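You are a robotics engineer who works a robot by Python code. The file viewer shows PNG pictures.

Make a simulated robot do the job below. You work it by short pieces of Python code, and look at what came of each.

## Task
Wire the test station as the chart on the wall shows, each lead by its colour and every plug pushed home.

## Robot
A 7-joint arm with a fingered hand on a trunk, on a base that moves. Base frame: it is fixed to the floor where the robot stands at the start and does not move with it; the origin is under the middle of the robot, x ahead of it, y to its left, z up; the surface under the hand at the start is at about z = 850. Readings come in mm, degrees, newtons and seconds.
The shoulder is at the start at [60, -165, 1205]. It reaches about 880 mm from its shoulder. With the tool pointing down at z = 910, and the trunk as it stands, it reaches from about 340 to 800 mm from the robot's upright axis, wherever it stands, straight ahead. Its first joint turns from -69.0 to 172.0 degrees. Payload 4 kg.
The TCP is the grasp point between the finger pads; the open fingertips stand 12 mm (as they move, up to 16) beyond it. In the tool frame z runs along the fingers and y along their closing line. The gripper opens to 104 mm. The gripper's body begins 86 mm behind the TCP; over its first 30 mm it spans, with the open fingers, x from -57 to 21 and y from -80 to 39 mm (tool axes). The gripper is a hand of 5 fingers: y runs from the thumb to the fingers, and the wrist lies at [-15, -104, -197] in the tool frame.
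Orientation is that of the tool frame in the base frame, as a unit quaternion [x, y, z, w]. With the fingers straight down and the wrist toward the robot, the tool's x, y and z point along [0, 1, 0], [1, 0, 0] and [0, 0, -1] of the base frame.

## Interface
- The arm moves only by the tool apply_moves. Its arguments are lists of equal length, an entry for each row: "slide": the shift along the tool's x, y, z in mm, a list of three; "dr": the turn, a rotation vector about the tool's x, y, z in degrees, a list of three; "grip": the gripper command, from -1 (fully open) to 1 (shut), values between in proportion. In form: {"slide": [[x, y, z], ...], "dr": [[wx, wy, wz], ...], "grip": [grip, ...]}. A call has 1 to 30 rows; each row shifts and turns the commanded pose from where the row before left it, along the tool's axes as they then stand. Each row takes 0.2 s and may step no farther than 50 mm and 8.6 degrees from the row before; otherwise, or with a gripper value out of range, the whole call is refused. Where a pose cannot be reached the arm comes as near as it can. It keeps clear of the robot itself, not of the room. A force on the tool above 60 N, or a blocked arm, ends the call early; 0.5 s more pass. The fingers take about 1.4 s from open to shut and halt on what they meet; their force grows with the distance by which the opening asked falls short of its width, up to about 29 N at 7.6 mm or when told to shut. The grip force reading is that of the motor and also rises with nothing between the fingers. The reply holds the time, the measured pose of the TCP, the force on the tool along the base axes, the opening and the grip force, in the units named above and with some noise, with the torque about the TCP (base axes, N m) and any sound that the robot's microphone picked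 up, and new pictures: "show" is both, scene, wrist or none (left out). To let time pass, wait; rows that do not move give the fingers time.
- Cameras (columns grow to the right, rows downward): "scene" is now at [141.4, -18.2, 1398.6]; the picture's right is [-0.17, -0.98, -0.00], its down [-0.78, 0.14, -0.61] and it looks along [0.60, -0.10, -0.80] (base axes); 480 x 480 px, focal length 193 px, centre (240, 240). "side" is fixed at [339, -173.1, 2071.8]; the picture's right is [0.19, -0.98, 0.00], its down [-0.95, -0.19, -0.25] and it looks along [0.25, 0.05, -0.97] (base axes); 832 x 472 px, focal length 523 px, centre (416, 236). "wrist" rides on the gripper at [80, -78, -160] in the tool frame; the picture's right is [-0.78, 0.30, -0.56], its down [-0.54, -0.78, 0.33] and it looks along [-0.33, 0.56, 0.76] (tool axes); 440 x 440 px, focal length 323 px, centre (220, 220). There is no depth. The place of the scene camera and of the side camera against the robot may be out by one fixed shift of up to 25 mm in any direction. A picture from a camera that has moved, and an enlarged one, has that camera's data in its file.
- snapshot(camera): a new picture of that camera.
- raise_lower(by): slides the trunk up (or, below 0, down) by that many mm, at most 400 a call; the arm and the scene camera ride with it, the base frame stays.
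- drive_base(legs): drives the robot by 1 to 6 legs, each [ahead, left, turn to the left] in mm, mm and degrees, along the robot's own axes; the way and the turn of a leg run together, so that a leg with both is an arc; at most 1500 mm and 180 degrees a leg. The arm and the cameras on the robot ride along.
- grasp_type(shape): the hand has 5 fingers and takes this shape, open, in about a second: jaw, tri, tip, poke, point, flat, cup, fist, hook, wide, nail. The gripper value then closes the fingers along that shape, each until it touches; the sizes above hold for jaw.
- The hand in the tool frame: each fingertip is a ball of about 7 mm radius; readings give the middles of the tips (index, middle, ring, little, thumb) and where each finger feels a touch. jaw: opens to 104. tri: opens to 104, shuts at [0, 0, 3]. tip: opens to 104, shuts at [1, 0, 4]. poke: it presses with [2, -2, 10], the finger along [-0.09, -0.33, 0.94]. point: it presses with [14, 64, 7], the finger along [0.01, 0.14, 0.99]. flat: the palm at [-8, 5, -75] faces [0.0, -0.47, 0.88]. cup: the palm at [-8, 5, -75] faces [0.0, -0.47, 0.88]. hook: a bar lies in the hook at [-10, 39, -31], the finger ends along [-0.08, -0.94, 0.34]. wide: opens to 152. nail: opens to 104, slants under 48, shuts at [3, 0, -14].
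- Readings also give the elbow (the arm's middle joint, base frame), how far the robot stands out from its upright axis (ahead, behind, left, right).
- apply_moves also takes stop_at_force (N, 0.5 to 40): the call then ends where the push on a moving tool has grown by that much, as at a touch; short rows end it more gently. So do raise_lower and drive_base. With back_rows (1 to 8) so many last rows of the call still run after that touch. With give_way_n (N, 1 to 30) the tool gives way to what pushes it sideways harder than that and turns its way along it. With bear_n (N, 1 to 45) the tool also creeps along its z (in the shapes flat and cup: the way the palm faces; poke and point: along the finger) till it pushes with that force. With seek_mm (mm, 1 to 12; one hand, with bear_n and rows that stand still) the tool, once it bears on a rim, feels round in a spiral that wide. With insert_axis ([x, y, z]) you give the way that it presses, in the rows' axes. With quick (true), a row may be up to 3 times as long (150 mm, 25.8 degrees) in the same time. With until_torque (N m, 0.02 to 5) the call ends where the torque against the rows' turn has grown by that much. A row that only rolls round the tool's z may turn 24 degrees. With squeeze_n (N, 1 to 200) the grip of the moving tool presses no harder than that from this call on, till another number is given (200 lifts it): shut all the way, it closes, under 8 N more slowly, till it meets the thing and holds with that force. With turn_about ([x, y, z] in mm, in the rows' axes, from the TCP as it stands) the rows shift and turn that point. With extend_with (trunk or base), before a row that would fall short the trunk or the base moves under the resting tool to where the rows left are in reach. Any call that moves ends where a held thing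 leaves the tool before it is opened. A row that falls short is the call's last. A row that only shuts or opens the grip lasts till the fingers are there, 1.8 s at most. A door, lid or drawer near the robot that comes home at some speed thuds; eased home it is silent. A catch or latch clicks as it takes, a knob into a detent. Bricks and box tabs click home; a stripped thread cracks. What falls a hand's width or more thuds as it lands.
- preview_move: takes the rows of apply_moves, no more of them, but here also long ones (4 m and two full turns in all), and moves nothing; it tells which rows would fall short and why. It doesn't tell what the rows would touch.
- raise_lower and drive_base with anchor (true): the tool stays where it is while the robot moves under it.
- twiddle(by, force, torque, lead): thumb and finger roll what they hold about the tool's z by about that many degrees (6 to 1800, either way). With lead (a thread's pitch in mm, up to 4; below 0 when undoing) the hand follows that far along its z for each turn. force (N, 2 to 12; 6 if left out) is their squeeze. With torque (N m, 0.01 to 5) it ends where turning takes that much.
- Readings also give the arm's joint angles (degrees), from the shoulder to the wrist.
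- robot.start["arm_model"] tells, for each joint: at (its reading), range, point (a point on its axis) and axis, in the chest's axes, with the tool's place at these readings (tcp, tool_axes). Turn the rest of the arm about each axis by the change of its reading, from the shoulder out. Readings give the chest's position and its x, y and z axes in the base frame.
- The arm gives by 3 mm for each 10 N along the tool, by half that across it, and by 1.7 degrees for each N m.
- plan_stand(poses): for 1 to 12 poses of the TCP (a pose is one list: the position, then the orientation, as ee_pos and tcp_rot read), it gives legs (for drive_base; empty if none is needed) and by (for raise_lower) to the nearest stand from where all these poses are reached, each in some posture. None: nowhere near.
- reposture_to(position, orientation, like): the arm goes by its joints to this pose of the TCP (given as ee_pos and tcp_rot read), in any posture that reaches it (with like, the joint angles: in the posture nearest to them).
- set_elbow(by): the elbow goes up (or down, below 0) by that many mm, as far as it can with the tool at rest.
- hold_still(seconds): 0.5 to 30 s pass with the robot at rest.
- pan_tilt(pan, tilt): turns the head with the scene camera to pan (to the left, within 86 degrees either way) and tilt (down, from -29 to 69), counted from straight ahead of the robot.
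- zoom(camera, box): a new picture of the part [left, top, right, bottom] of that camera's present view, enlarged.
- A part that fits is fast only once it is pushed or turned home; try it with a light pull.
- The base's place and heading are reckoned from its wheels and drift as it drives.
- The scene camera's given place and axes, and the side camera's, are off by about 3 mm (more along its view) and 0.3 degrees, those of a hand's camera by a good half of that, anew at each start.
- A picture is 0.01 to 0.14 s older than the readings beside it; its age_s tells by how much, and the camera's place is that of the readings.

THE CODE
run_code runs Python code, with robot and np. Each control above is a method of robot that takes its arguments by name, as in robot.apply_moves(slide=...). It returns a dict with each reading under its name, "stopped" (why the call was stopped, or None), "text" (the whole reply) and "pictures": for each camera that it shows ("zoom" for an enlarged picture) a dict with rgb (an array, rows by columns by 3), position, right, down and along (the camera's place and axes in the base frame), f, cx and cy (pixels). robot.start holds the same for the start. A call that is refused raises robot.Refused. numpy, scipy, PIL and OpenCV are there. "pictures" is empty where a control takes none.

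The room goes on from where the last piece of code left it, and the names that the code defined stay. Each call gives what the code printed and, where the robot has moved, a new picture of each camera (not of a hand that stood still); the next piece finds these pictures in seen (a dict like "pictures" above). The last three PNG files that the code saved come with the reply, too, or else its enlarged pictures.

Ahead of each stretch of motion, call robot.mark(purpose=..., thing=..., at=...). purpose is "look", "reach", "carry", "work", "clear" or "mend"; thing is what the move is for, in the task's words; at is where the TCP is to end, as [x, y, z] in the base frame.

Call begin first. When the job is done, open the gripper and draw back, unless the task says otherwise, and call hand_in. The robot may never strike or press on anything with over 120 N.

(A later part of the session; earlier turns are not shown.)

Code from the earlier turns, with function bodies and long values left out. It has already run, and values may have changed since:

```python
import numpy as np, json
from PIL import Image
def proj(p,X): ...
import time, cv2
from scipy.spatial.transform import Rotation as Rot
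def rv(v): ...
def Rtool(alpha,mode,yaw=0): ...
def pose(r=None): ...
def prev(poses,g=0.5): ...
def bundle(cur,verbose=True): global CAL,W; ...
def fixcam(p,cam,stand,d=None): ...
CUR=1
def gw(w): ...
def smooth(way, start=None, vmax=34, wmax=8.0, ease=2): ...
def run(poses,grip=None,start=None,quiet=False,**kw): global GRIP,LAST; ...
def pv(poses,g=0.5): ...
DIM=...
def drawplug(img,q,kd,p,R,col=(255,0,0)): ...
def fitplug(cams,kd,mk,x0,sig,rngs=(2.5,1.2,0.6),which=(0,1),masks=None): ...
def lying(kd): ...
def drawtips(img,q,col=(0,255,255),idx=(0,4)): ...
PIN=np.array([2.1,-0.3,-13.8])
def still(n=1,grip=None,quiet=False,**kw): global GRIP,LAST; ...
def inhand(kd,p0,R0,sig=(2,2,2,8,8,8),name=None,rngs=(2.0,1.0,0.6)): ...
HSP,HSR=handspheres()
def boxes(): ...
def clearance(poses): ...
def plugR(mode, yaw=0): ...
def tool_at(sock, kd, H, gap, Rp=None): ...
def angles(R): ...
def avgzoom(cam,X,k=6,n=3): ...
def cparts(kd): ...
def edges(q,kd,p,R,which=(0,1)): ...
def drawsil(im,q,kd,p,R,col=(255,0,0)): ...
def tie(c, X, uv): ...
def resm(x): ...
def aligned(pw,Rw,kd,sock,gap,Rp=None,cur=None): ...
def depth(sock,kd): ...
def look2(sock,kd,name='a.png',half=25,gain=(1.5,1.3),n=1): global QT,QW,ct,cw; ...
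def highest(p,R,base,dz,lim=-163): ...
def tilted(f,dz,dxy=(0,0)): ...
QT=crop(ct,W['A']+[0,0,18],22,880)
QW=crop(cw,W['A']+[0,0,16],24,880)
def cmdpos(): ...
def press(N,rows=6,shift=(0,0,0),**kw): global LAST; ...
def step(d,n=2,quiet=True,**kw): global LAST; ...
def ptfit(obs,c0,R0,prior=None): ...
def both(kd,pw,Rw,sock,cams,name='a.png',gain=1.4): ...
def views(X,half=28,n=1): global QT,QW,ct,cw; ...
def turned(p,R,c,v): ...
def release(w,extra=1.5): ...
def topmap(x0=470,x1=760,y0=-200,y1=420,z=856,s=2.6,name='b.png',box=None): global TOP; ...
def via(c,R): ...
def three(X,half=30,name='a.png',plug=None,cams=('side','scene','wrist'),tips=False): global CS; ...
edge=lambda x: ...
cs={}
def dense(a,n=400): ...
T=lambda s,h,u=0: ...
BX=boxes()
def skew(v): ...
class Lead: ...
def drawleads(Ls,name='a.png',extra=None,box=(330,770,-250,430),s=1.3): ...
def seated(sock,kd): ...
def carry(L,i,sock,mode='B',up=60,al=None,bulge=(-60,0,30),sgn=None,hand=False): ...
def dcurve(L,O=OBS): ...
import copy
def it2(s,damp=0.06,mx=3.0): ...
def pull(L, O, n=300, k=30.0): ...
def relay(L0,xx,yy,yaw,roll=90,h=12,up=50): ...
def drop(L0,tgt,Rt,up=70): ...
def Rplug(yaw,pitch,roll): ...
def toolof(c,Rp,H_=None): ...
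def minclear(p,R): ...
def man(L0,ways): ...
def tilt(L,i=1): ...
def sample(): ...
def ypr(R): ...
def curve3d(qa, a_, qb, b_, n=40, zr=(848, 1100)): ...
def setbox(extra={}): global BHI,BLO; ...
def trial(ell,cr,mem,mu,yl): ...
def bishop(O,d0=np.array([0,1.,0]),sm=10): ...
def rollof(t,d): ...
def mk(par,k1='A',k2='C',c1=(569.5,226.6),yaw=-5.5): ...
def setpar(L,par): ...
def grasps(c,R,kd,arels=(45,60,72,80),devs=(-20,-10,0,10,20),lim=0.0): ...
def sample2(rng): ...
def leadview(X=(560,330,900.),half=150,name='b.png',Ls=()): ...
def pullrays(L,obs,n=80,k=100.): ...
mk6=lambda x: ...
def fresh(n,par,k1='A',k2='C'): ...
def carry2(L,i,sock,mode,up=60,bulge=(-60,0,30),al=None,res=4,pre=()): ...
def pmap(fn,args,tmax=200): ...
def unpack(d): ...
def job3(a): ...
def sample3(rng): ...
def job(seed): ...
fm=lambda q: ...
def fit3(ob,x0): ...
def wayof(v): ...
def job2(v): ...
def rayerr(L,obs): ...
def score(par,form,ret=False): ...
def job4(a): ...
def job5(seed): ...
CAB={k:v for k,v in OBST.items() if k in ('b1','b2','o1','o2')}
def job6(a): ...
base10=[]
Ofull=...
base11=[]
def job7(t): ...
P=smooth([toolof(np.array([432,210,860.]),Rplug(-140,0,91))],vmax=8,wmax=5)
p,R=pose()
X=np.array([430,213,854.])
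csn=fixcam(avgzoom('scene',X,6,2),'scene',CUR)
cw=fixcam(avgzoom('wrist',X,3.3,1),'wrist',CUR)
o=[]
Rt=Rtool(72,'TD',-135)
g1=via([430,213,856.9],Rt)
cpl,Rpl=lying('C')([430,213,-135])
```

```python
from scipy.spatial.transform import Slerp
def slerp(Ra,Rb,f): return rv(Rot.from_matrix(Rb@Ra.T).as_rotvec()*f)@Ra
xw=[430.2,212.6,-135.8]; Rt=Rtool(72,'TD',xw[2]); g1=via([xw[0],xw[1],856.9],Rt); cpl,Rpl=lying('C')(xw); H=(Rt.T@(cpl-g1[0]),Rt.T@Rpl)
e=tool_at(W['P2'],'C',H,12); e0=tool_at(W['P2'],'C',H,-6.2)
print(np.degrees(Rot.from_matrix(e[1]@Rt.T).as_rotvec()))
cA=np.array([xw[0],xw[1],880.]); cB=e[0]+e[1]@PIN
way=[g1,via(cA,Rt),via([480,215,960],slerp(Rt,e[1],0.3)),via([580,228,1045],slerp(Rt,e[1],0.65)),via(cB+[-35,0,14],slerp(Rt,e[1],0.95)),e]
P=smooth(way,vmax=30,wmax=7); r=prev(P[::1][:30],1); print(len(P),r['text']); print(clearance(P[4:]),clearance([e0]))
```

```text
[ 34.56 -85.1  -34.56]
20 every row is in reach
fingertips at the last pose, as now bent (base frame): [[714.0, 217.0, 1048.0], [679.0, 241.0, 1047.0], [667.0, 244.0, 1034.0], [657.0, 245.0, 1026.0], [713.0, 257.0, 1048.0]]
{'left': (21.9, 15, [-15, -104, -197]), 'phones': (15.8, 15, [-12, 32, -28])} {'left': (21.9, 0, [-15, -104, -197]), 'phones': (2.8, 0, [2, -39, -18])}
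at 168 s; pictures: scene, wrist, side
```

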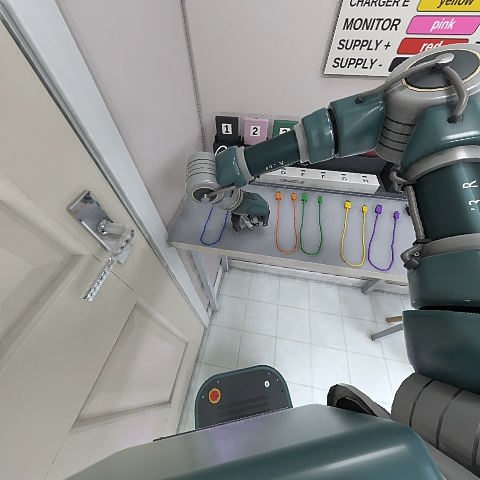

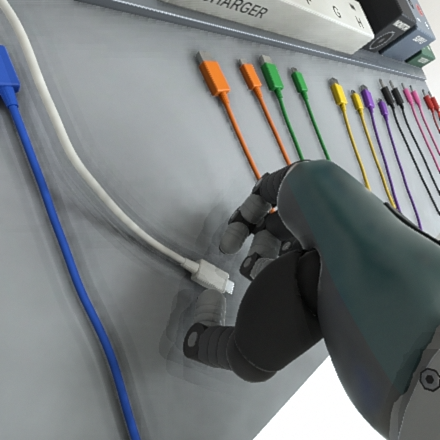

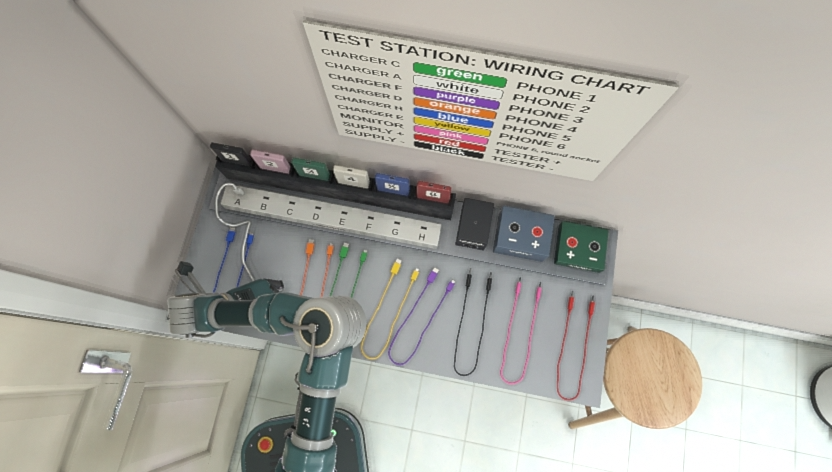

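```python
def pinchlift(xw,Rt,kd,back=1.5,sq=12,lift=(4,10,18,26),h0=6.9,pre=None):
    u=np.array([np.cos(np.radians(xw[2])),np.sin(np.radians(xw[2])),0]); c=np.array([xw[0],xw[1],850+h0])-u*back; g=via(c,Rt); p,R=pose()
    if pre is not None: run(pre,quiet=True); p,R=pose()
    hh=p[2]-g[0][2]; n=max(2,int(np.ceil(hh/4))+1)
    P=[(np.r_[(p+(g[0]-p)*min(1,f*1.8))[:2],p[2]+(g[0][2]-2.0-p[2])*f],slerp(R,Rt,min(1,f*1.8))) for f in np.linspace(0,1,n+1)[1:]]
    r=run(P,stop_at_force=2.0); p,R=pose(); print('pinch at',p+R@PIN,'want',c)
    still(1,grip=1,squeeze_n=sq); p,R=pose(); cp,Rp=lying(kd)(xw)
    if lift: run([(p+[0,0,h],R) for h in lift]); still(1)
    return R.T@(cp-p),R.T@Rp
u=Rpl[:,0]; robot.mark(purpose='reach',thing='white lead, small plug',at=g1[0].tolist())
pre=smooth([via(np.array([xw[0],xw[1],861])-u*1.5,Rt)],vmax=5,wmax=5,ease=1)
H=pinchlift(xw,Rt,'C',pre=pre); print(H[0],ypr(H[1]))
p0,R0,im=inhand('C',np.array([H[0][0],-2.5,H[0][2]]),H[1],name='b.png'); print(p0,np.degrees(Rot.from_matrix(H[1].T@R0).as_rotvec()))
p,R=pose(); three(p+R@PIN,half=30,name='a.png',plug=('C',p+R@p0,R@R0))
```

```text
t 170.9 p [426.4, 207.9, 844.6] F [0.5, 0.2, 1.9] T [-0.04, -0.04, -0.01] w 24.5 ff 0.2 q [109, 17, -120, 98, -87, 103, -46] el [375, 26, 1171]
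   > touch: [[5.7, 14.7, -6.6], -, -, -, -]
   > joints allow a turn about the tool's z of: [240.0, -110.0]
   > stopped in row 3: the force on the tool changed by as much as was asked; the commanded pose now lies on the row's line, as far along as the tool got
   tips [2.3, 18.9, -14.6] [1.4, -20.0, -15.2]
   err [-0.6  -1.17  2.18] [ 0.22 -0.51  0.19]
pinch at [430.55 212.45 857.13] want [431.28 213.65 856.9 ]
t 172.2 p [426.4, 208.0, 844.4] F [0.7, 0.3, 1.3] T [0.01, 0.0, 0.04] w 8.9 ff 5.4 q [109, 17, -120, 98, -87, 103, -46] el [375, 26, 1171]
   > mean force: [0.16, -0.44, 1.21]
   > touch: [[0.7, 5.1, -10.5], -, -, -, [1.0, -8.0, -11.2]]
   > joints allow a turn about the tool's z of: [240.0, -110.0]
   tips [3.0, 9.6, -13.6] [2.4, -13.1, -15.3]
t 173.5 p [426.1, 206.9, 870.4] F [1.0, 0.5, -0.8] T [-0.04, 0.0, 0.01] w 7.1 ff 5.6 q [113, 17, -120, 98, -84, 104, -47] el [372, 22, 1191]
   > touch: [[1.3, 3.9, -10.2], -, -, -, [3.0, -7.9, -10.6]]
   > joints allow a turn about the tool's z of: [240.0, -110.0]
   tips [3.6, 10.3, -12.9] [3.1, -14.5, -15.4]
   err [-0.3 -1.1  0. ] [-0.15  0.06  0.01]
t 173.7 p [426.0, 207.2, 870.4] F [-0.3, 0.0, -1.0] T [0.03, 0.01, 0.01] w 7.1 ff 4.9 q [113, 17, -120, 98, -84, 104, -47] el [372, 22, 1191]
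   > mean force: [-0.11, -0.41, 0.09]
   > touch: [[0.8, 3.9, -10.4], -, -, -, [1.9, -7.9, -10.5]]
   > joints allow a turn about the tool's z of: [240.0, -110.0]
   tips [3.6, 10.3, -12.9] [3.1, -14.5, -15.4]
[  2.93  -0.6  -10.46] [-180.   17.  180.]
in hand: change [ 2.32  1.78 -2.82  1.86 -4.18  1.09] fit 0.94
[ 1.56 -0.73 -7.07] [ 1.86 -4.18  1.09]
at 174 s; pictures: scene, wrist, side, b.png, a.png
```

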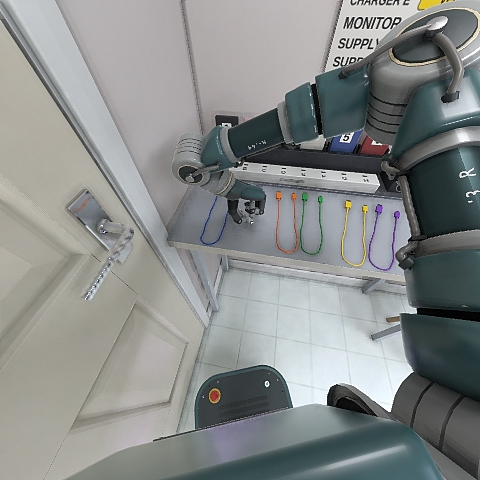

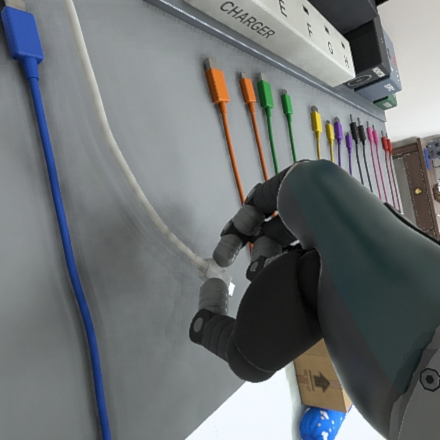

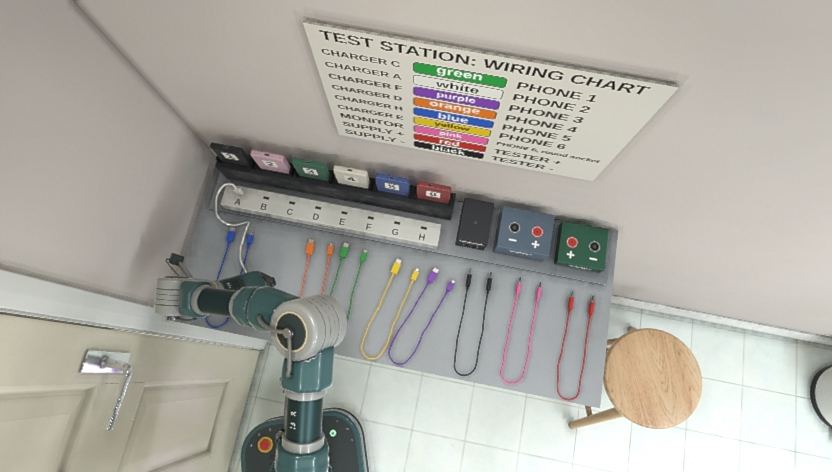

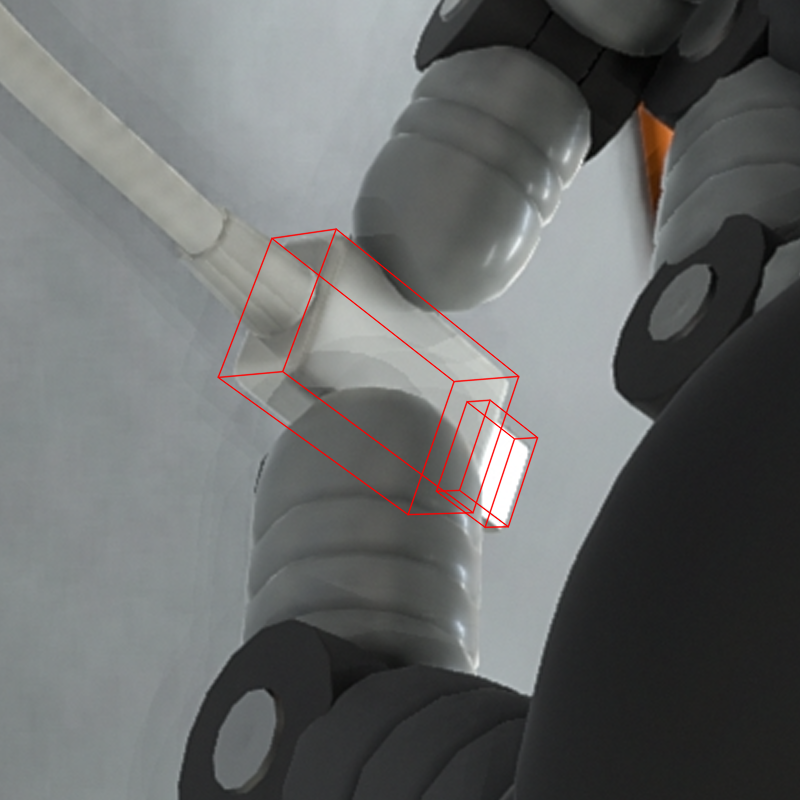

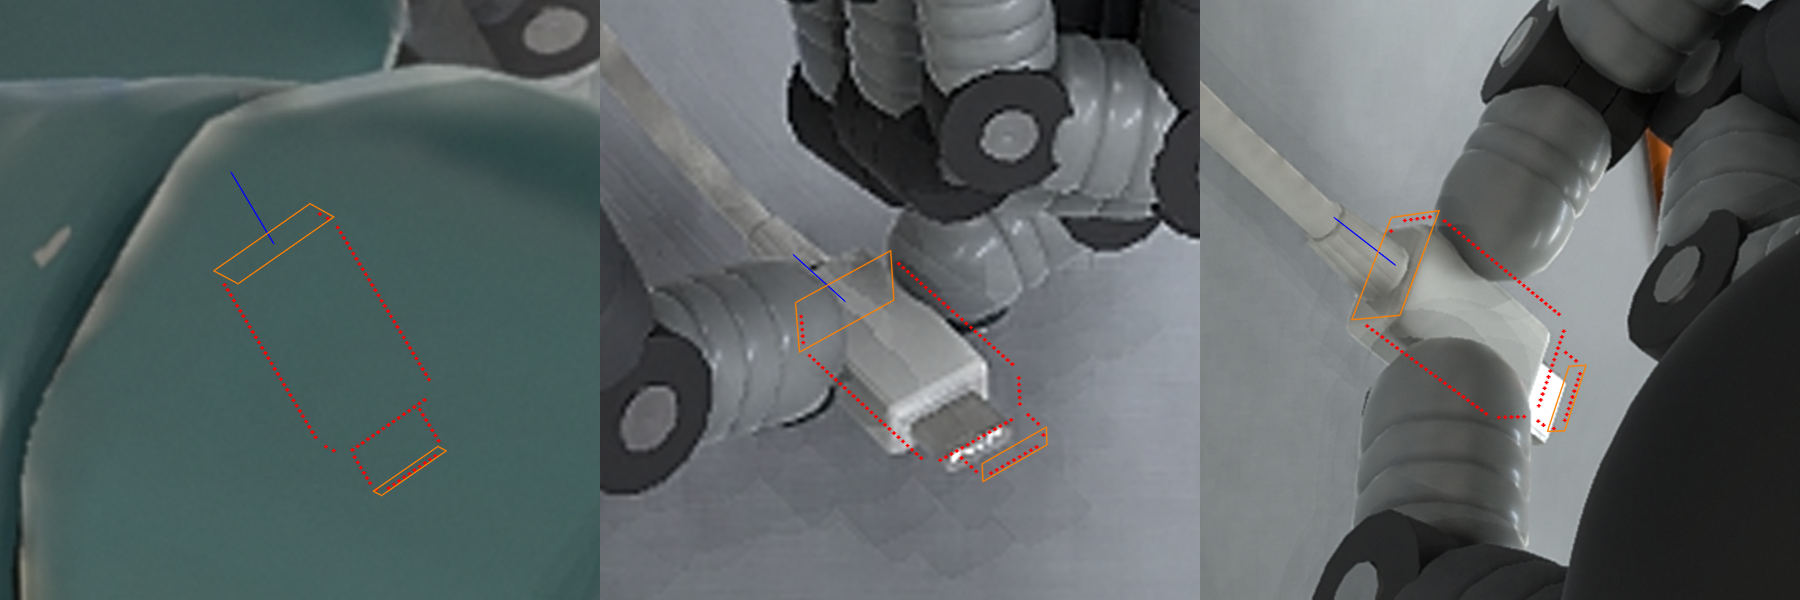

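```python
H=(np.array([2.9,-2.0,-10.4]),H[1]); p,R=pose()
e=tool_at(W['P2'],'C',H,8); cB=e[0]+e[1]@PIN
way=[via([480,213,960],slerp(R,e[1],0.3)),via([580,226,1045],slerp(R,e[1],0.65)),via(cB+[-35,0,16],slerp(R,e[1],0.95)),e]
P=smooth(way,vmax=26,wmax=7,ease=3); print(len(P),pv(P,1),clearance(P))
robot.mark(purpose='carry',thing='white lead, small plug to phone 2',at=tool_at(W['P2'],'C',H,-6.2)[0].tolist())
run(P); still(1)
p,R=pose(); pw,Rw=p+R@H[0],R@H[1]; views(pw+[0,0,-8],28); both('C',pw,Rw,'P2',[QT,QW])
```

```text
19 every row is in reach {'left': (22.8, 18, [-15, -104, -197]), 'phones': (13.0, 18, [-12, 32, -28])}
t 177.8 p [728.9, 237.9, 1034.2] F [-0.5, -0.5, 0.3] T [-0.01, -0.02, -0.02] w 6.7 ff 5.1 q [107, 7, -125, 58, -132, 95, 8] el [369, 80, 1165]
   > touch: [[0.0, 3.8, -9.4], -, -, -, [-1.0, -7.9, -7.8]]
   > joints allow a turn about the tool's z of: [200.0, -70.0]
   tips [4.1, 9.4, -14.3] [3.1, -14.5, -15.4]
   err [ 0.57  1.51 -1.18] [-0.09  0.02 -0.  ]
t 178.2 p [728.6, 238.2, 1034.0] F [-1.1, -0.9, 0.7] T [-0.01, -0.02, 0.0] w 6.7 ff 4.9 q [107, 7, -125, 58, -132, 95, 8] el [369, 80, 1165]
   > mean force: [-1.31, -0.39, -0.1]
   > touch: [[0.2, 4.3, -8.0], -, -, -, [-0.3, -9.6, -7.5]]
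   > joints allow a turn about the tool's z of: [200.0, -70.0]
   tips [4.1, 9.4, -14.3] [3.1, -14.5, -15.4]
at 178 s; pictures: scene, wrist, side, a.png
```

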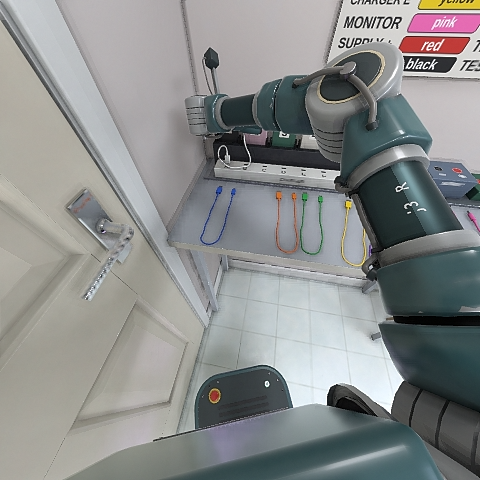

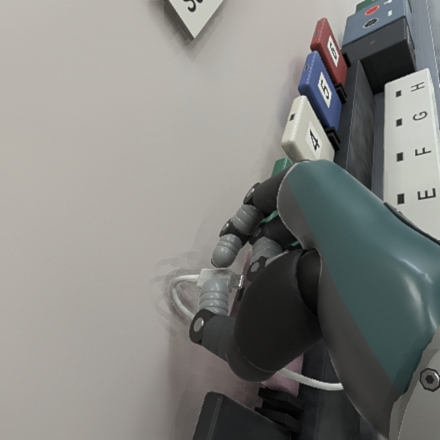

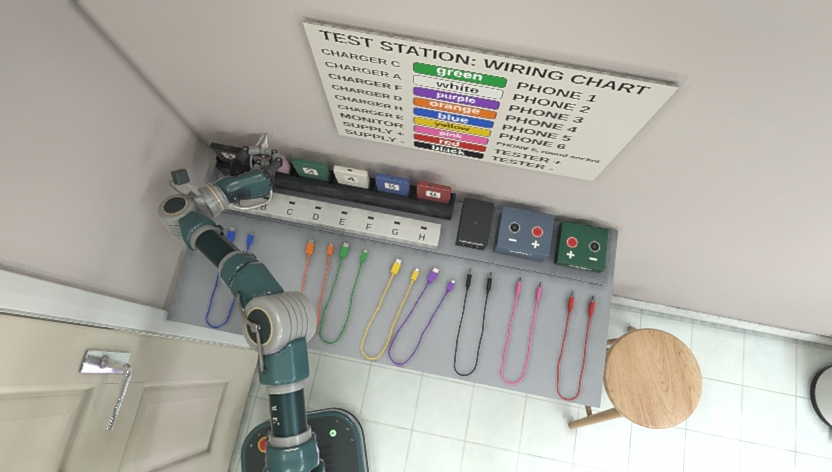

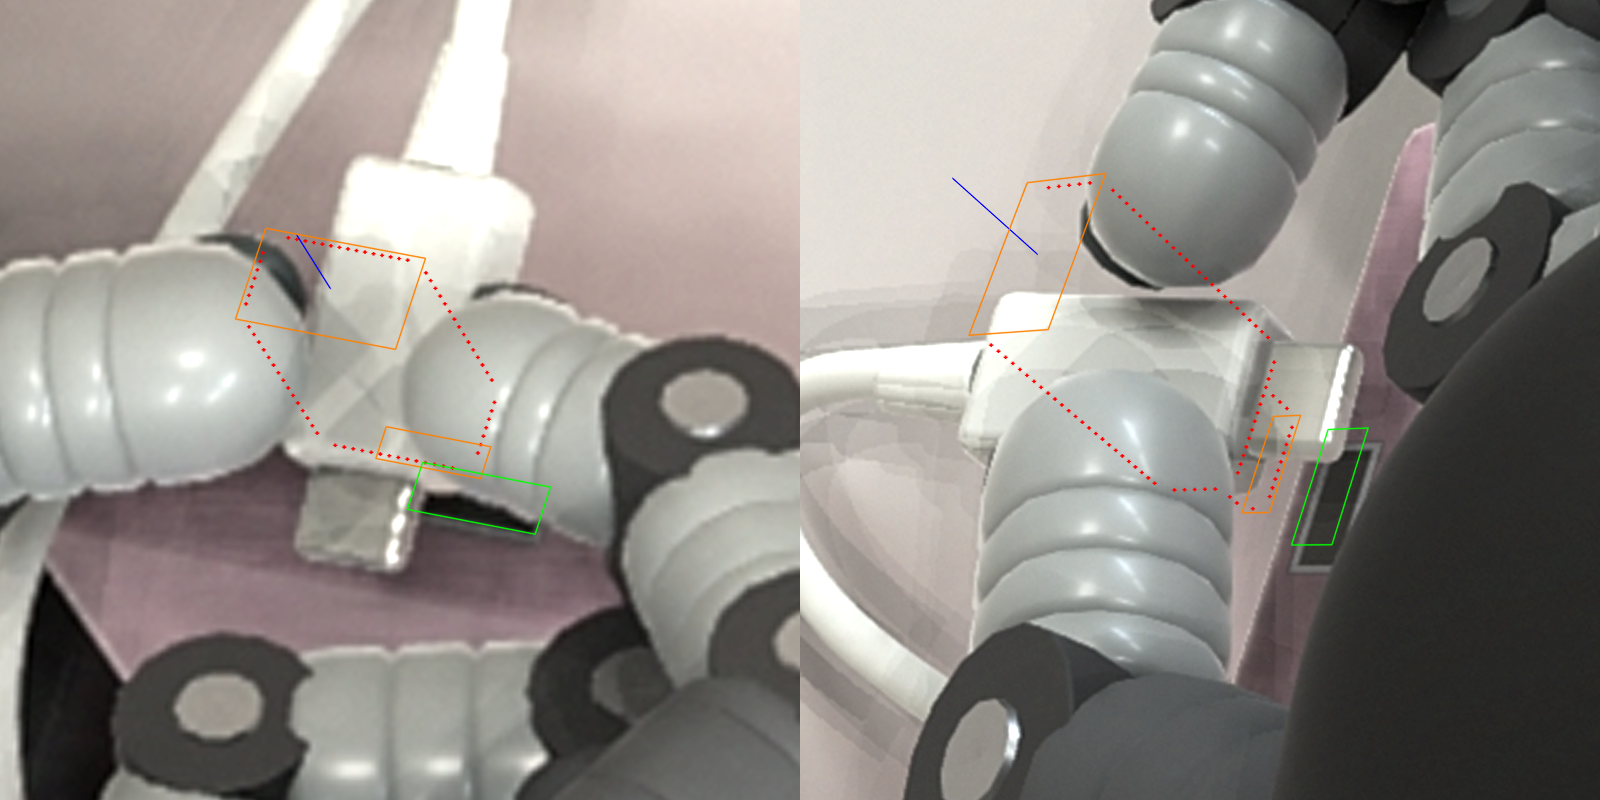

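```python
T_,e1=tie(QT,W['P2'],(478,502)); W_,e2=tie(QW,W['P2'],(535,508)); print(e1,e2)
c_=pw+[2,0,-1]; R_=rv([0,np.radians(45),0])@Rw
drawn=[]
for q in (T_,W_):
    print([(X,proj(q,c_+R_@np.array(X)).round().tolist()) for X in ((17.2,4,0),(17.2,-4,0),(11,6,3.5),(-11,6,3.5),(-11,-6,3.5),(11,-6,3.5))])
ob=[(T_,(17.2,-4,0),(295,556),5),(T_,(17.2,4,0),(405,573),5),(T_,(11,-6,3.5),(280,458),6),(T_,(-11,-6,-3.5),(348,152),8),(T_,(-11,6,-3.5),(536,185),8),(T_,(-20,0,0),(478,48),8),
    (W_,(17.2,4,0),(560,345),6),(W_,(17.2,-4,0),(537,458),6),(W_,(11,6,3.5),(462,298),8),(W_,(-11,6,3.5),(197,292),8),(W_,(-20,0,0),(80,384),8),(W_,(11,6,-3.5),(492,338),10)]
pw,Rw=ptfit(ob,c_,R_); print(pw,np.degrees(Rot.from_matrix(Rw@plugR('').T).as_rotvec()),'in tool',R.T@(pw-p),'tip',pw+Rw[:,0]*17.2-W['P2'],'link end',pw-Rw[:,0]*35)
both('C',pw,Rw,'P2',[T_,W_],gain=1.0); leadview((700,280,990),110)
```

```text
[ 0.25 -0.01  0.09] [ 0.27 -1.31  0.96]
[((17.2, 4, 0), [428.0, 574.0]), ((17.2, -4, 0), [323.0, 553.0]), ((11, 6, 3.5), [438.0, 515.0]), ((-11, 6, 3.5), [447.0, 223.0]), ((-11, -6, 3.5), [288.0, 194.0]), ((11, -6, 3.5), [279.0, 485.0])]
[((17.2, 4, 0), [577.0, 405.0]), ((17.2, -4, 0), [546.0, 506.0]), ((11, 6, 3.5), [510.0, 331.0]), ((-11, 6, 3.5), [207.0, 225.0]), ((-11, -6, 3.5), [149.0, 376.0]), ((11, -6, 3.5), [461.0, 484.0])]
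fit [ 2.24 -0.08 -2.53 -2.47 32.57  1.04] res [ 1.1 -0.2  0.2 -0.5 -0.9 -0.6  2.9  2.4 -0.9  1.  -2.4 -0.1  0.1  0.8 -0.6 -0.5  0.5 -0.2 -0.9 -0.3  0.5 -0.3  1.1  0.9]
[ 723.79  240.18 1036.34] [-2.94 77.48  0.08] in tool [ 0.8  -1.95 -5.3 ] tip [-12.28   1.09  16.56] link end [ 757.94  241.5  1043.89]
at 178 s; pictures: a.png, b.png
```

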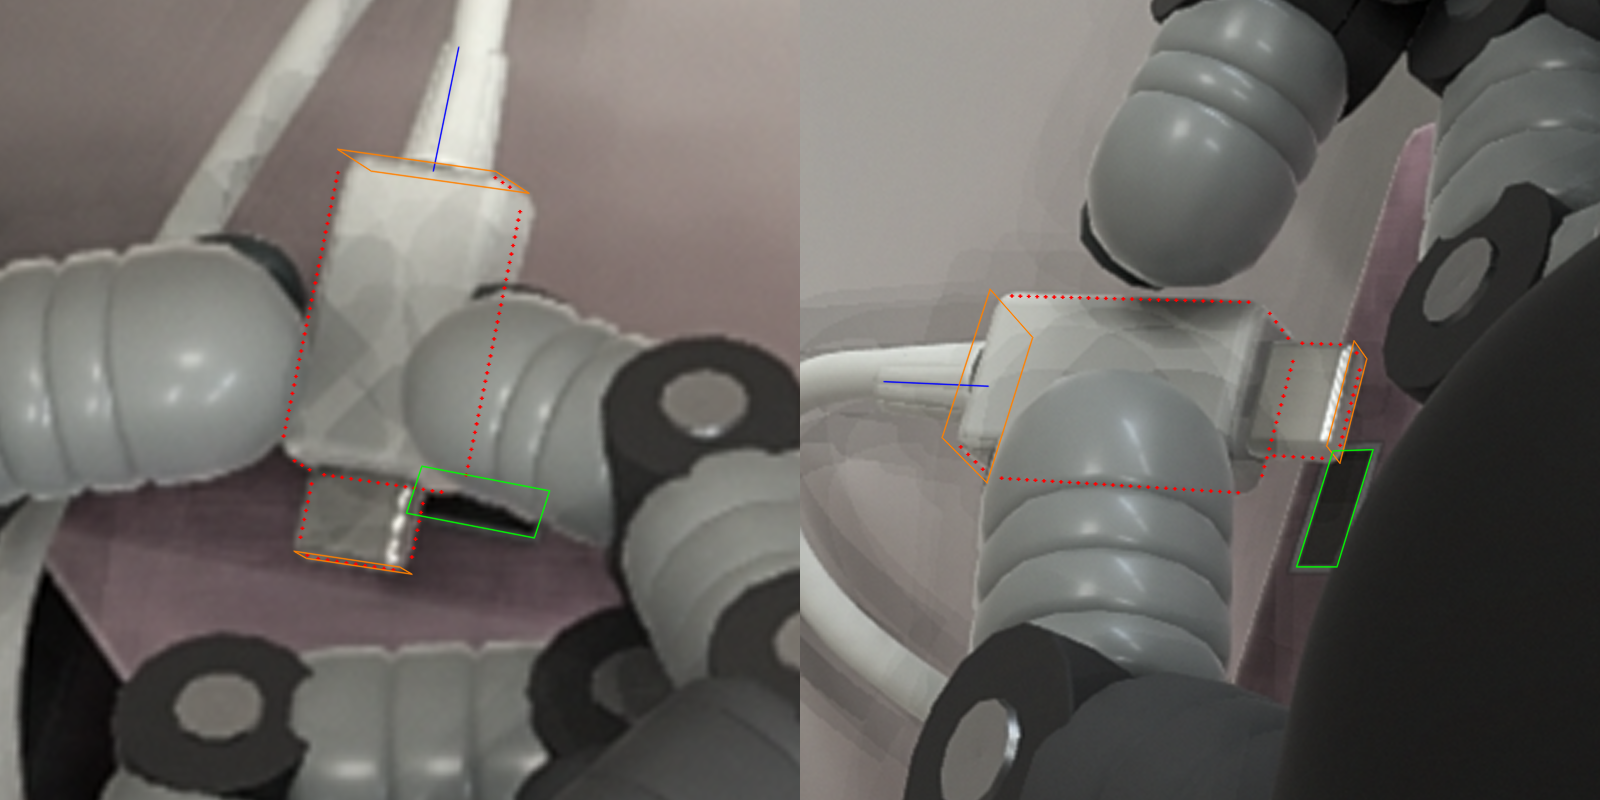

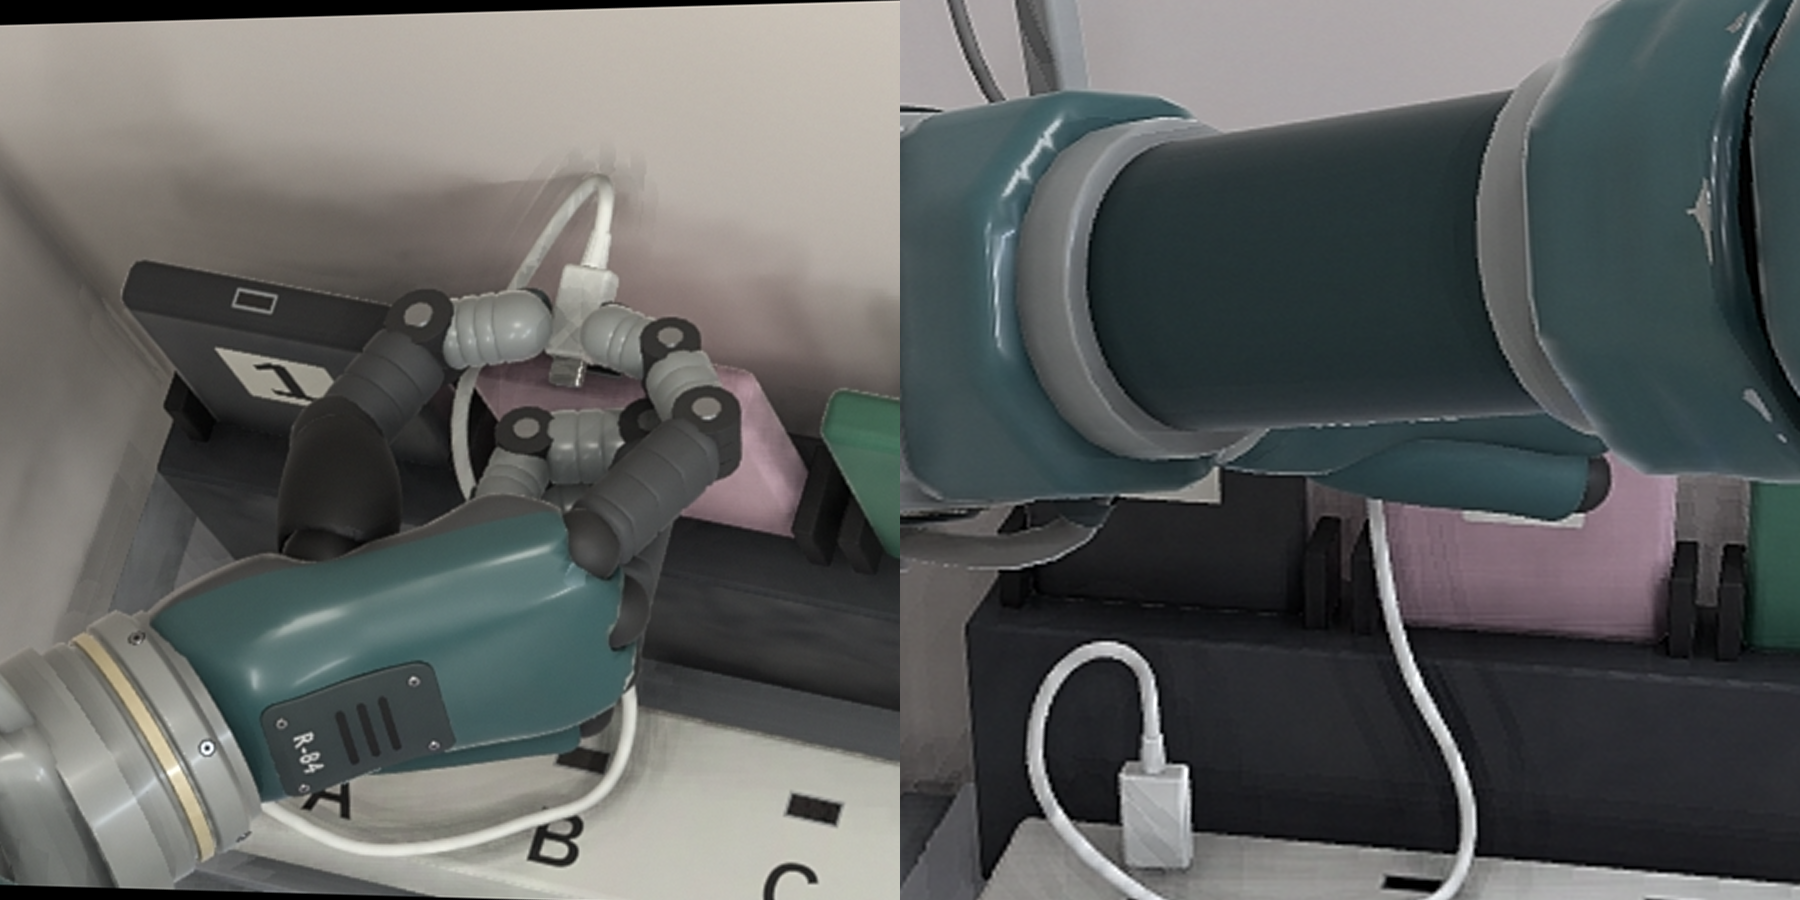

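```python
PH={'ph%d'%i:((713.4,W['P%d'%i][1]-37,900),(725.4,W['P%d'%i][1]+37,1016)) for i in range(1,7)}
BX0=dict(BX); BX.pop('phones',None); BX.update({k:(np.array(a,float),np.array(b,float)) for k,(a,b) in PH.items()}); setbox()
def hmove(L,i,poses,H_,res=3,log=None,flip=np.eye(3),hand=True):
    L.skip=(L.bd==0)|(L.bd==L.N+1)
    for pt,Rt in poses:
        c,R=L.hold.get(i) or L.plug(i); R=R@flip; R0=R@H_[1].T; p0=c-R0@H_[0]; r_=Rot.from_matrix(Rt@R0.T).as_rotvec(); n=int(max(np.linalg.norm(pt-p0)/res,np.degrees(np.linalg.norm(r_))/res*1.3,1))
        for f in np.linspace(0,1,n+1)[1:]:
            p_=p0+(pt-p0)*f; R_=rv(r_*f)@R0; L.hold[i]=(p_+R_@H_[0],R_@H_[1]@flip.T); L.sph=(HSP@R_.T+p_,HSR) if hand else None; L.it(); L.it()
            if log is not None: log.append(np.r_[L.hold[i][0],pivot(L,i)])
def pivot(L,i):
    # moment of the lead on plug i about its centre, plug axes, in 1000 (mm of cable) x mm
    c,R=L.plug(i); j=-1 if i else 0; sg=-1 if i else 1; k=-2 if i else 1
    M0=sg*L.Mo[j]; M1=sg*L.Mo[k]; d=DIM[L.k[i]]['L']/2; M=M0+(M0-M1)*d/L.l; M=M0+((M-M0)-R[:,0]*((M-M0)@R[:,0]))
    return R.T@M/1000
FL=rv([np.pi,0,0]); Hw=(np.array([2.9,-2.0,-10.4]),H[1]); Rt=Rtool(72,'TD',-135.8); g1=via([430.5,212.5,857.1],Rt)
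e=tool_at(W['P2'],'C',Hw,8); cB=e[0]+e[1]@PIN
wayp=[(g1[0]+[0,0,26],Rt),via([480,213,960],slerp(Rt,e[1],0.3)),via([580,226,1045],slerp(Rt,e[1],0.65)),via(cB+[-35,0,16],slerp(Rt,e[1],0.95)),e]
Ls=[]
for L0 in (base10[0],base10[2]):
    L=man(L0,[(np.array([432,210,860.]),Rplug(-140,0,91))]); print(L.tell(1)); L.move(1,[(np.array([430.2,212.6,853.7]),Rplug(-135.8,0,180))]); lg=[]; hmove(L,1,smooth(wayp,start=g1),Hw,log=lg,flip=FL); L.relax(60); Ls.append(L)
    print(np.array(lg)[::len(lg)//10].round().astype(int).tolist(),pivot(L,1).round())
drawleads(Ls,'a.png',box=(500,770,150,440),s=1.5)
```

```text
c [427. 208. 854.] yaw -134 pitch 0 roll -173
[[430, 213, 857, 2, 0, -1], [433, 214, 894, 1, 2, 0], [451, 214, 926, 0, 5, 0], [478, 215, 954, -1, 14, -1], [503, 217, 982, -2, 25, -6], [528, 220, 1008, -1, 24, -14], [557, 225, 1030, 0, 14, -19], [591, 229, 1045, 0, 6, -21], [625, 234, 1052, -2, -3, -19], [660, 238, 1056, -2, -11, -16], [697, 239, 1053, -3, -16, -20]] [ -4. -12. -16.]
c [424. 217. 854.] yaw -155 pitch 0 roll -179
[[430, 213, 857, 1, 2, -1], [433, 214, 894, 1, 3, -1], [451, 214, 926, 0, 5, 0], [478, 215, 954, -1, 10, -1], [503, 217, 982, -1, 21, -3], [528, 220, 1008, -1, 22, -8], [557, 225, 1030, -1, 21, -13], [591, 229, 1045, -1, 13, -18], [625, 234, 1052, -1, -2, -17], [660, 238, 1056, -1, -10, -21], [697, 239, 1053, -2, -13, -19]] [ -2.  -9. -16.]
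at 178 s; pictures: a.png
```

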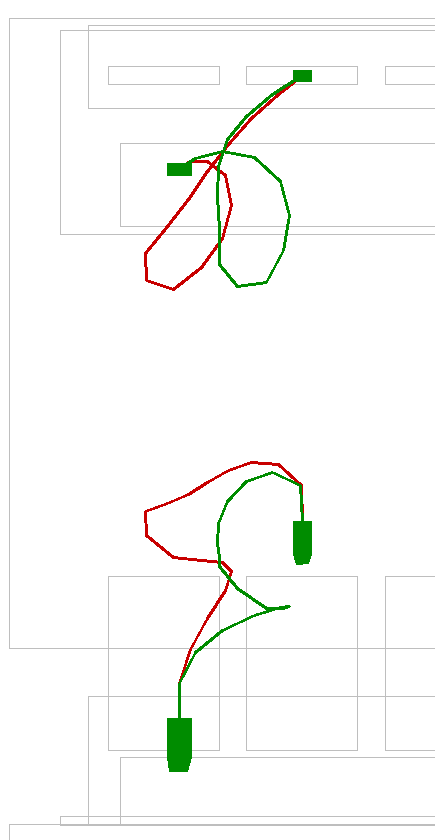

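```python
def pmove(L,i,poses,H_,Mf,res=3,log=None,flip=np.eye(3),settle=0):
    # L.tool: tool pose; L.piv: how far the plug has turned in the pinch (deg, about its own y)
    L.skip=(L.bd==0)|(L.bd==L.N+1)
    def put():
        p_,R_=L.tool; Rp=R_@H_[1]@rv([0,np.radians(L.piv),0]); L.hold[i]=(p_+R_@H_[0]-Rp[:,0]*getattr(L,'off',0),Rp@flip.T); L.sph=(HSP@R_.T+p_,HSR)
    def one():
        put(); L.it(); My=pivot(L,i)[1]*flip[1,1]; ex=np.sign(My)*max(0,abs(My)-Mf); L.piv+=np.clip(ex*0.35,-1.5,1.5); return My
    for pt,Rt in poses:
        p0,R0=L.tool; r_=Rot.from_matrix(Rt@R0.T).as_rotvec(); n=int(max(np.linalg.norm(pt-p0)/res,np.degrees(np.linalg.norm(r_))/res*1.3,1))
        for f in np.linspace(0,1,n+1)[1:]:
            L.tool=(p0+(pt-p0)*f,rv(r_*f)@R0); one(); one(); My=one()
            if log is not None: log.append(np.r_[L.hold[i][0],L.piv,My])
    for k in range(settle): one()
def ptilt(L,i=1):
    R=L.plug(i)[1]; return np.degrees(np.arctan2(-R[0,0],-R[2,0]))
Lw=[]
for L0,Mf in ((base10[0],4),(base10[0],8),(base10[2],6),(base10[2],12)):
    L=man(L0,[(np.array([432,210,860.]),Rplug(-140,0,91))]); L.move(1,[(np.array([430.2,212.6,853.7]),Rplug(-135.8,0,180))]); lg=[]; L.tool=g1; L.piv=0.; pmove(L,1,smooth(wayp,start=g1),Hw,Mf,log=lg,flip=FL,settle=60); Lw.append(L)
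    print(Mf,np.array(lg)[::len(lg)//8].round().astype(int).tolist(),'tilt',round(ptilt(L)),pivot(L,1).round())
qa,qb=cs['sideq'],cs['sceneq']; out=[]
for q in (qa,qb):
    im=q['rgb'].copy()
    for L,col in zip(Lw,((255,0,0),(0,200,0),(0,0,255),(255,160,0))): cv2.polylines(im,[proj(q,L.P[1:]).astype(np.int32)],False,col,2)
    out.append(im)
Image.fromarray(np.hstack(out)).resize((1400,700)).save('a.png')
```

```text
4 [[429, 214, 857, 0, 0], [438, 214, 906, 0, -3], [469, 214, 944, -11, -5], [503, 217, 982, -34, -5], [537, 222, 1016, -62, -6], [579, 228, 1041, -106, -7], [625, 234, 1052, -149, -7], [673, 238, 1056, -181, -6], [719, 238, 1041, -204, -6]] tilt -155 [ -0.   4. -10.]
8 [[429, 214, 857, 0, 0], [438, 214, 906, 0, -3], [469, 214, 944, -2, -9], [503, 217, 982, -28, -10], [537, 222, 1016, -58, -11], [579, 228, 1041, -101, -11], [625, 234, 1052, -141, -10], [673, 238, 1056, -172, -7], [719, 238, 1041, -198, -10]] tilt -161 [ -0.   8. -10.]
6 [[429, 214, 857, 0, -2], [438, 214, 906, 0, -3], [469, 214, 944, -3, -7], [503, 217, 982, -26, -7], [537, 222, 1016, -54, -8], [579, 228, 1041, -93, -9], [625, 234, 1052, -137, -9], [673, 238, 1056, -175, -8], [719, 238, 1041, -197, -8]] tilt -162 [-0.  6. -6.]
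12 [[429, 214, 857, 0, -2], [438, 214, 906, 0, -3], [469, 214, 944, 0, -8], [503, 217, 982, -15, -14], [537, 222, 1016, -48, -15], [579, 228, 1041, -88, -15], [625, 234, 1052, -127, -14], [673, 238, 1056, -160, -15], [719, 238, 1041, -191, -29]] tilt -167 [-0.  7. -6.]
at 178 s; pictures: a.png
```

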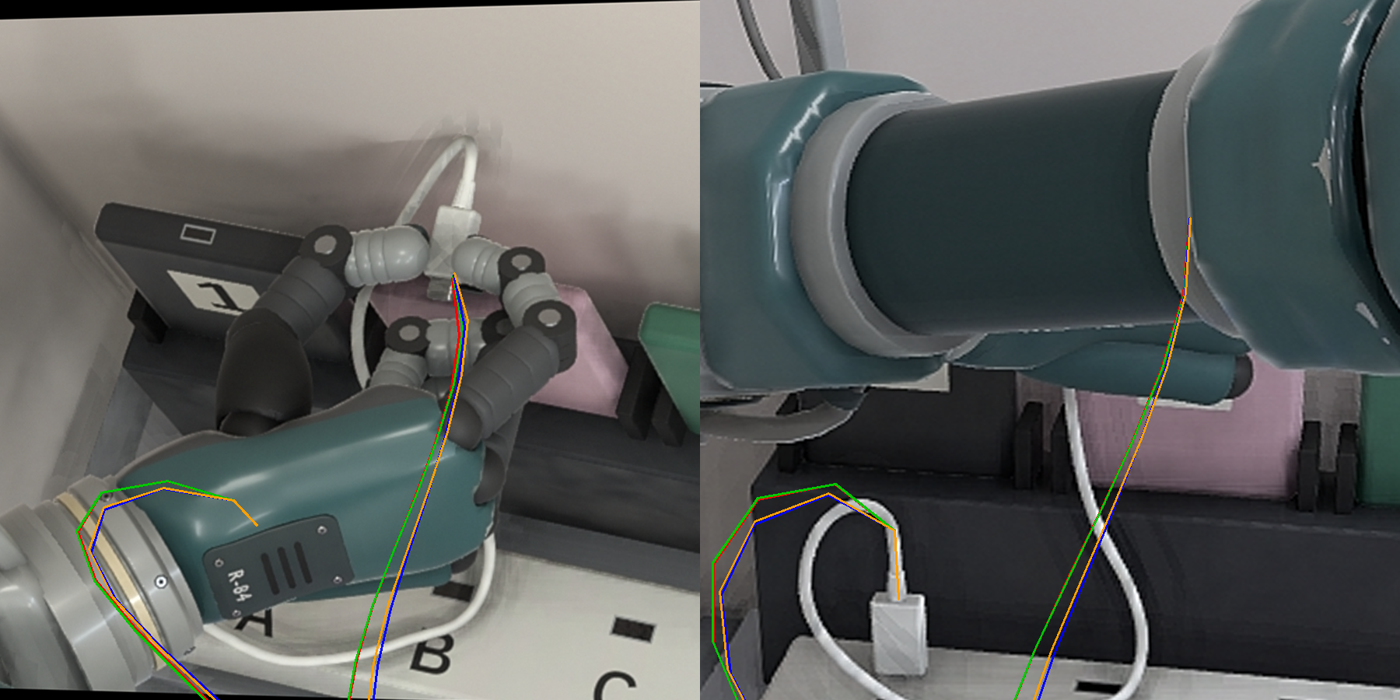

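```python
def job8(a):
    k,Mf=a; L=man(base10[k],[(np.array([432,210,860.]),Rplug(-140,0,91))]); L.move(1,[(np.array([430.2,212.6,853.7]),Rplug(-135.8,0,180))]); lg=[]; L.tool=g1; L.piv=0.; pmove(L,1,smooth(wayp,start=g1),Hw,Mf,log=lg,flip=FL,settle=60,res=4)
    return a,np.array(lg)[::len(lg)//8,3:].round().astype(int).tolist(),round(ptilt(L)),L.__dict__
R_=sorted(pmap(job8,[(k,Mf) for k in (0,2) for Mf in (15,17,19,21,24)],100),key=lambda r:r[0])
for r in R_: print(r[:3])
ob12=[(qa,uv) for uv in [(607,200),(595,178),(560,215),(520,280),(468,385),(460,440),(470,490),(630,700),(622,770),(570,812),(470,845),(380,850),(280,815)]]+[(qb,(u-900,v_)) for u,v_ in [(1376,505),(1387,600),(1420,690),(1460,770),(1468,840),(1450,893),(1110,650),(1060,675),(1035,740),(1050,810),(1110,875)]]
Lw=[unpack(r[3]) for r in R_]; print([rayerr(L,ob12).mean().round() for L in Lw])
```

```text
((0, 15), [[0, 0], [0, -3], [0, -9], [-14, -18], [-51, -18], [-78, -18], [-111, -18], [-149, -19], [-171, -15]], -167)
((0, 17), [[0, 0], [0, -3], [0, -9], [-12, -20], [-44, -19], [-69, -20], [-104, -20], [-144, -21], [-172, -19]], -168)
((0, 19), [[0, 0], [0, -3], [0, -9], [-10, -23], [-35, -21], [-59, -22], [-94, -22], [-134, -23], [-170, -21]], -168)
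((0, 21), [[0, 0], [0, -3], [0, -9], [-6, -24], [-24, -22], [-41, -23], [-72, -24], [-112, -25], [-153, -35]], 172)
((0, 24), [[0, 0], [0, -3], [0, -9], [-1, -24], [-5, -24], [-5, -12], [-5, -3], [-5, 9], [-5, 16]], 5)
((2, 15), [[0, -2], [0, -3], [0, -7], [-5, -17], [-39, -18], [-68, -18], [-101, -18], [-140, -19], [-167, -11]], -168)
((2, 17), [[0, -2], [0, -3], [0, -7], [-2, -19], [-30, -19], [-57, -20], [-88, -21], [-127, -22], [-163, -20]], -168)
((2, 19), [[0, -2], [0, -3], [0, -7], [0, -19], [-18, -21], [-40, -21], [-70, -22], [-111, -24], [-152, -31]], 171)
((2, 21), [[0, -2], [0, -3], [0, -7], [0, -19], [-5, -22], [-11, -21], [-17, -22], [-31, -22], [-35, -15]], 36)
((2, 24), [[0, -2], [0, -3], [0, -7], [0, -19], [0, -22], [0, -19], [0, -2], [0, 9], [0, 14]], 0)
[np.float64(26.0), np.float64(26.0), np.float64(27.0), np.float64(30.0), np.float64(41.0), np.float64(24.0), np.float64(24.0), np.float64(26.0), np.float64(25.0), np.float64(22.0)]
at 178 s; pictures: none, as the robot has not moved
```

```python
p,R=pose(); pin_t=np.array([2.0,-2.0,-8.5]); Hn=(pin_t,Hw[1]); B12=[]
for k in (8,3):
    L=copy.deepcopy(Lw[k]); L.tool=(p,R); L.off=3.0; L.skip=(L.bd==0)|(L.bd==L.N+1); L.sph=None
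    for pv_ in np.linspace(L.piv,-77,25): L.piv=pv_; Rp=R@Hn[1]@rv([0,np.radians(L.piv),0]); L.hold[1]=(p+R@Hn[0]-Rp[:,0]*3,Rp@FL); L.it(); L.it()
    O12=np.array([(745,255,1030),(725,272,1018),(705,276,990),(690,265,950),(668,243,905),(645,255,897),(632,300,897),(630,345,915),(645,345,950)])
    pull(L,O12,120,100.); L.ext=None; L.sph=(HSP@R.T+p,HSR); d=pullrays(L,ob12,80); print(d.round(0)); pmove(L,1,[],Hn,20,flip=FL,settle=80); print(L.tell(1),L.piv,pivot(L,1).round(),rayerr(L,ob12).mean().round(1),L.P.round().astype(int).tolist()); B12.append(L)
```

```text
[4. 2. 4. 2. 3. 2. 4. 3. 4. 4. 1. 2. 3. 4. 2. 2. 3. 3. 3. 6. 3. 3. 2. 0.]
c [ 724.  240. 1039.] yaw -180 pitch -13 roll -180 -77.0 [ -1.  -1. -20.] 8.1 [[657, 321, 908], [657, 321, 921], [657, 321, 945], [646, 335, 960], [629, 351, 954], [619, 351, 932], [620, 337, 913], [627, 316, 903], [636, 294, 899], [644, 272, 896], [665, 260, 900], [685, 261, 913], [696, 271, 931], [708, 277, 951], [722, 277, 970], [736, 274, 989], [749, 267, 1009], [757, 257, 1029], [758, 241, 1047], [735, 240, 1042]]
[4. 4. 4. 4. 7. 5. 1. 3. 4. 4. 6. 5. 3. 6. 6. 5. 6. 2. 3. 4. 3. 3. 4. 5.]
c [ 724.  240. 1038.] yaw -180 pitch 0 roll -180 -89.83301300263913 [ -0.  19. -20.] 10.0 [[657, 321, 908], [657, 321, 921], [657, 321, 945], [652, 336, 963], [640, 356, 962], [628, 363, 942], [622, 351, 922], [622, 331, 910], [625, 308, 903], [629, 285, 896], [644, 268, 901], [661, 261, 917], [670, 265, 938], [680, 266, 960], [691, 263, 981], [705, 260, 1000], [724, 258, 1015], [746, 254, 1022], [759, 241, 1038], [735, 240, 1038]]
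at 178 s; pictures: none, as the robot has not moved
```

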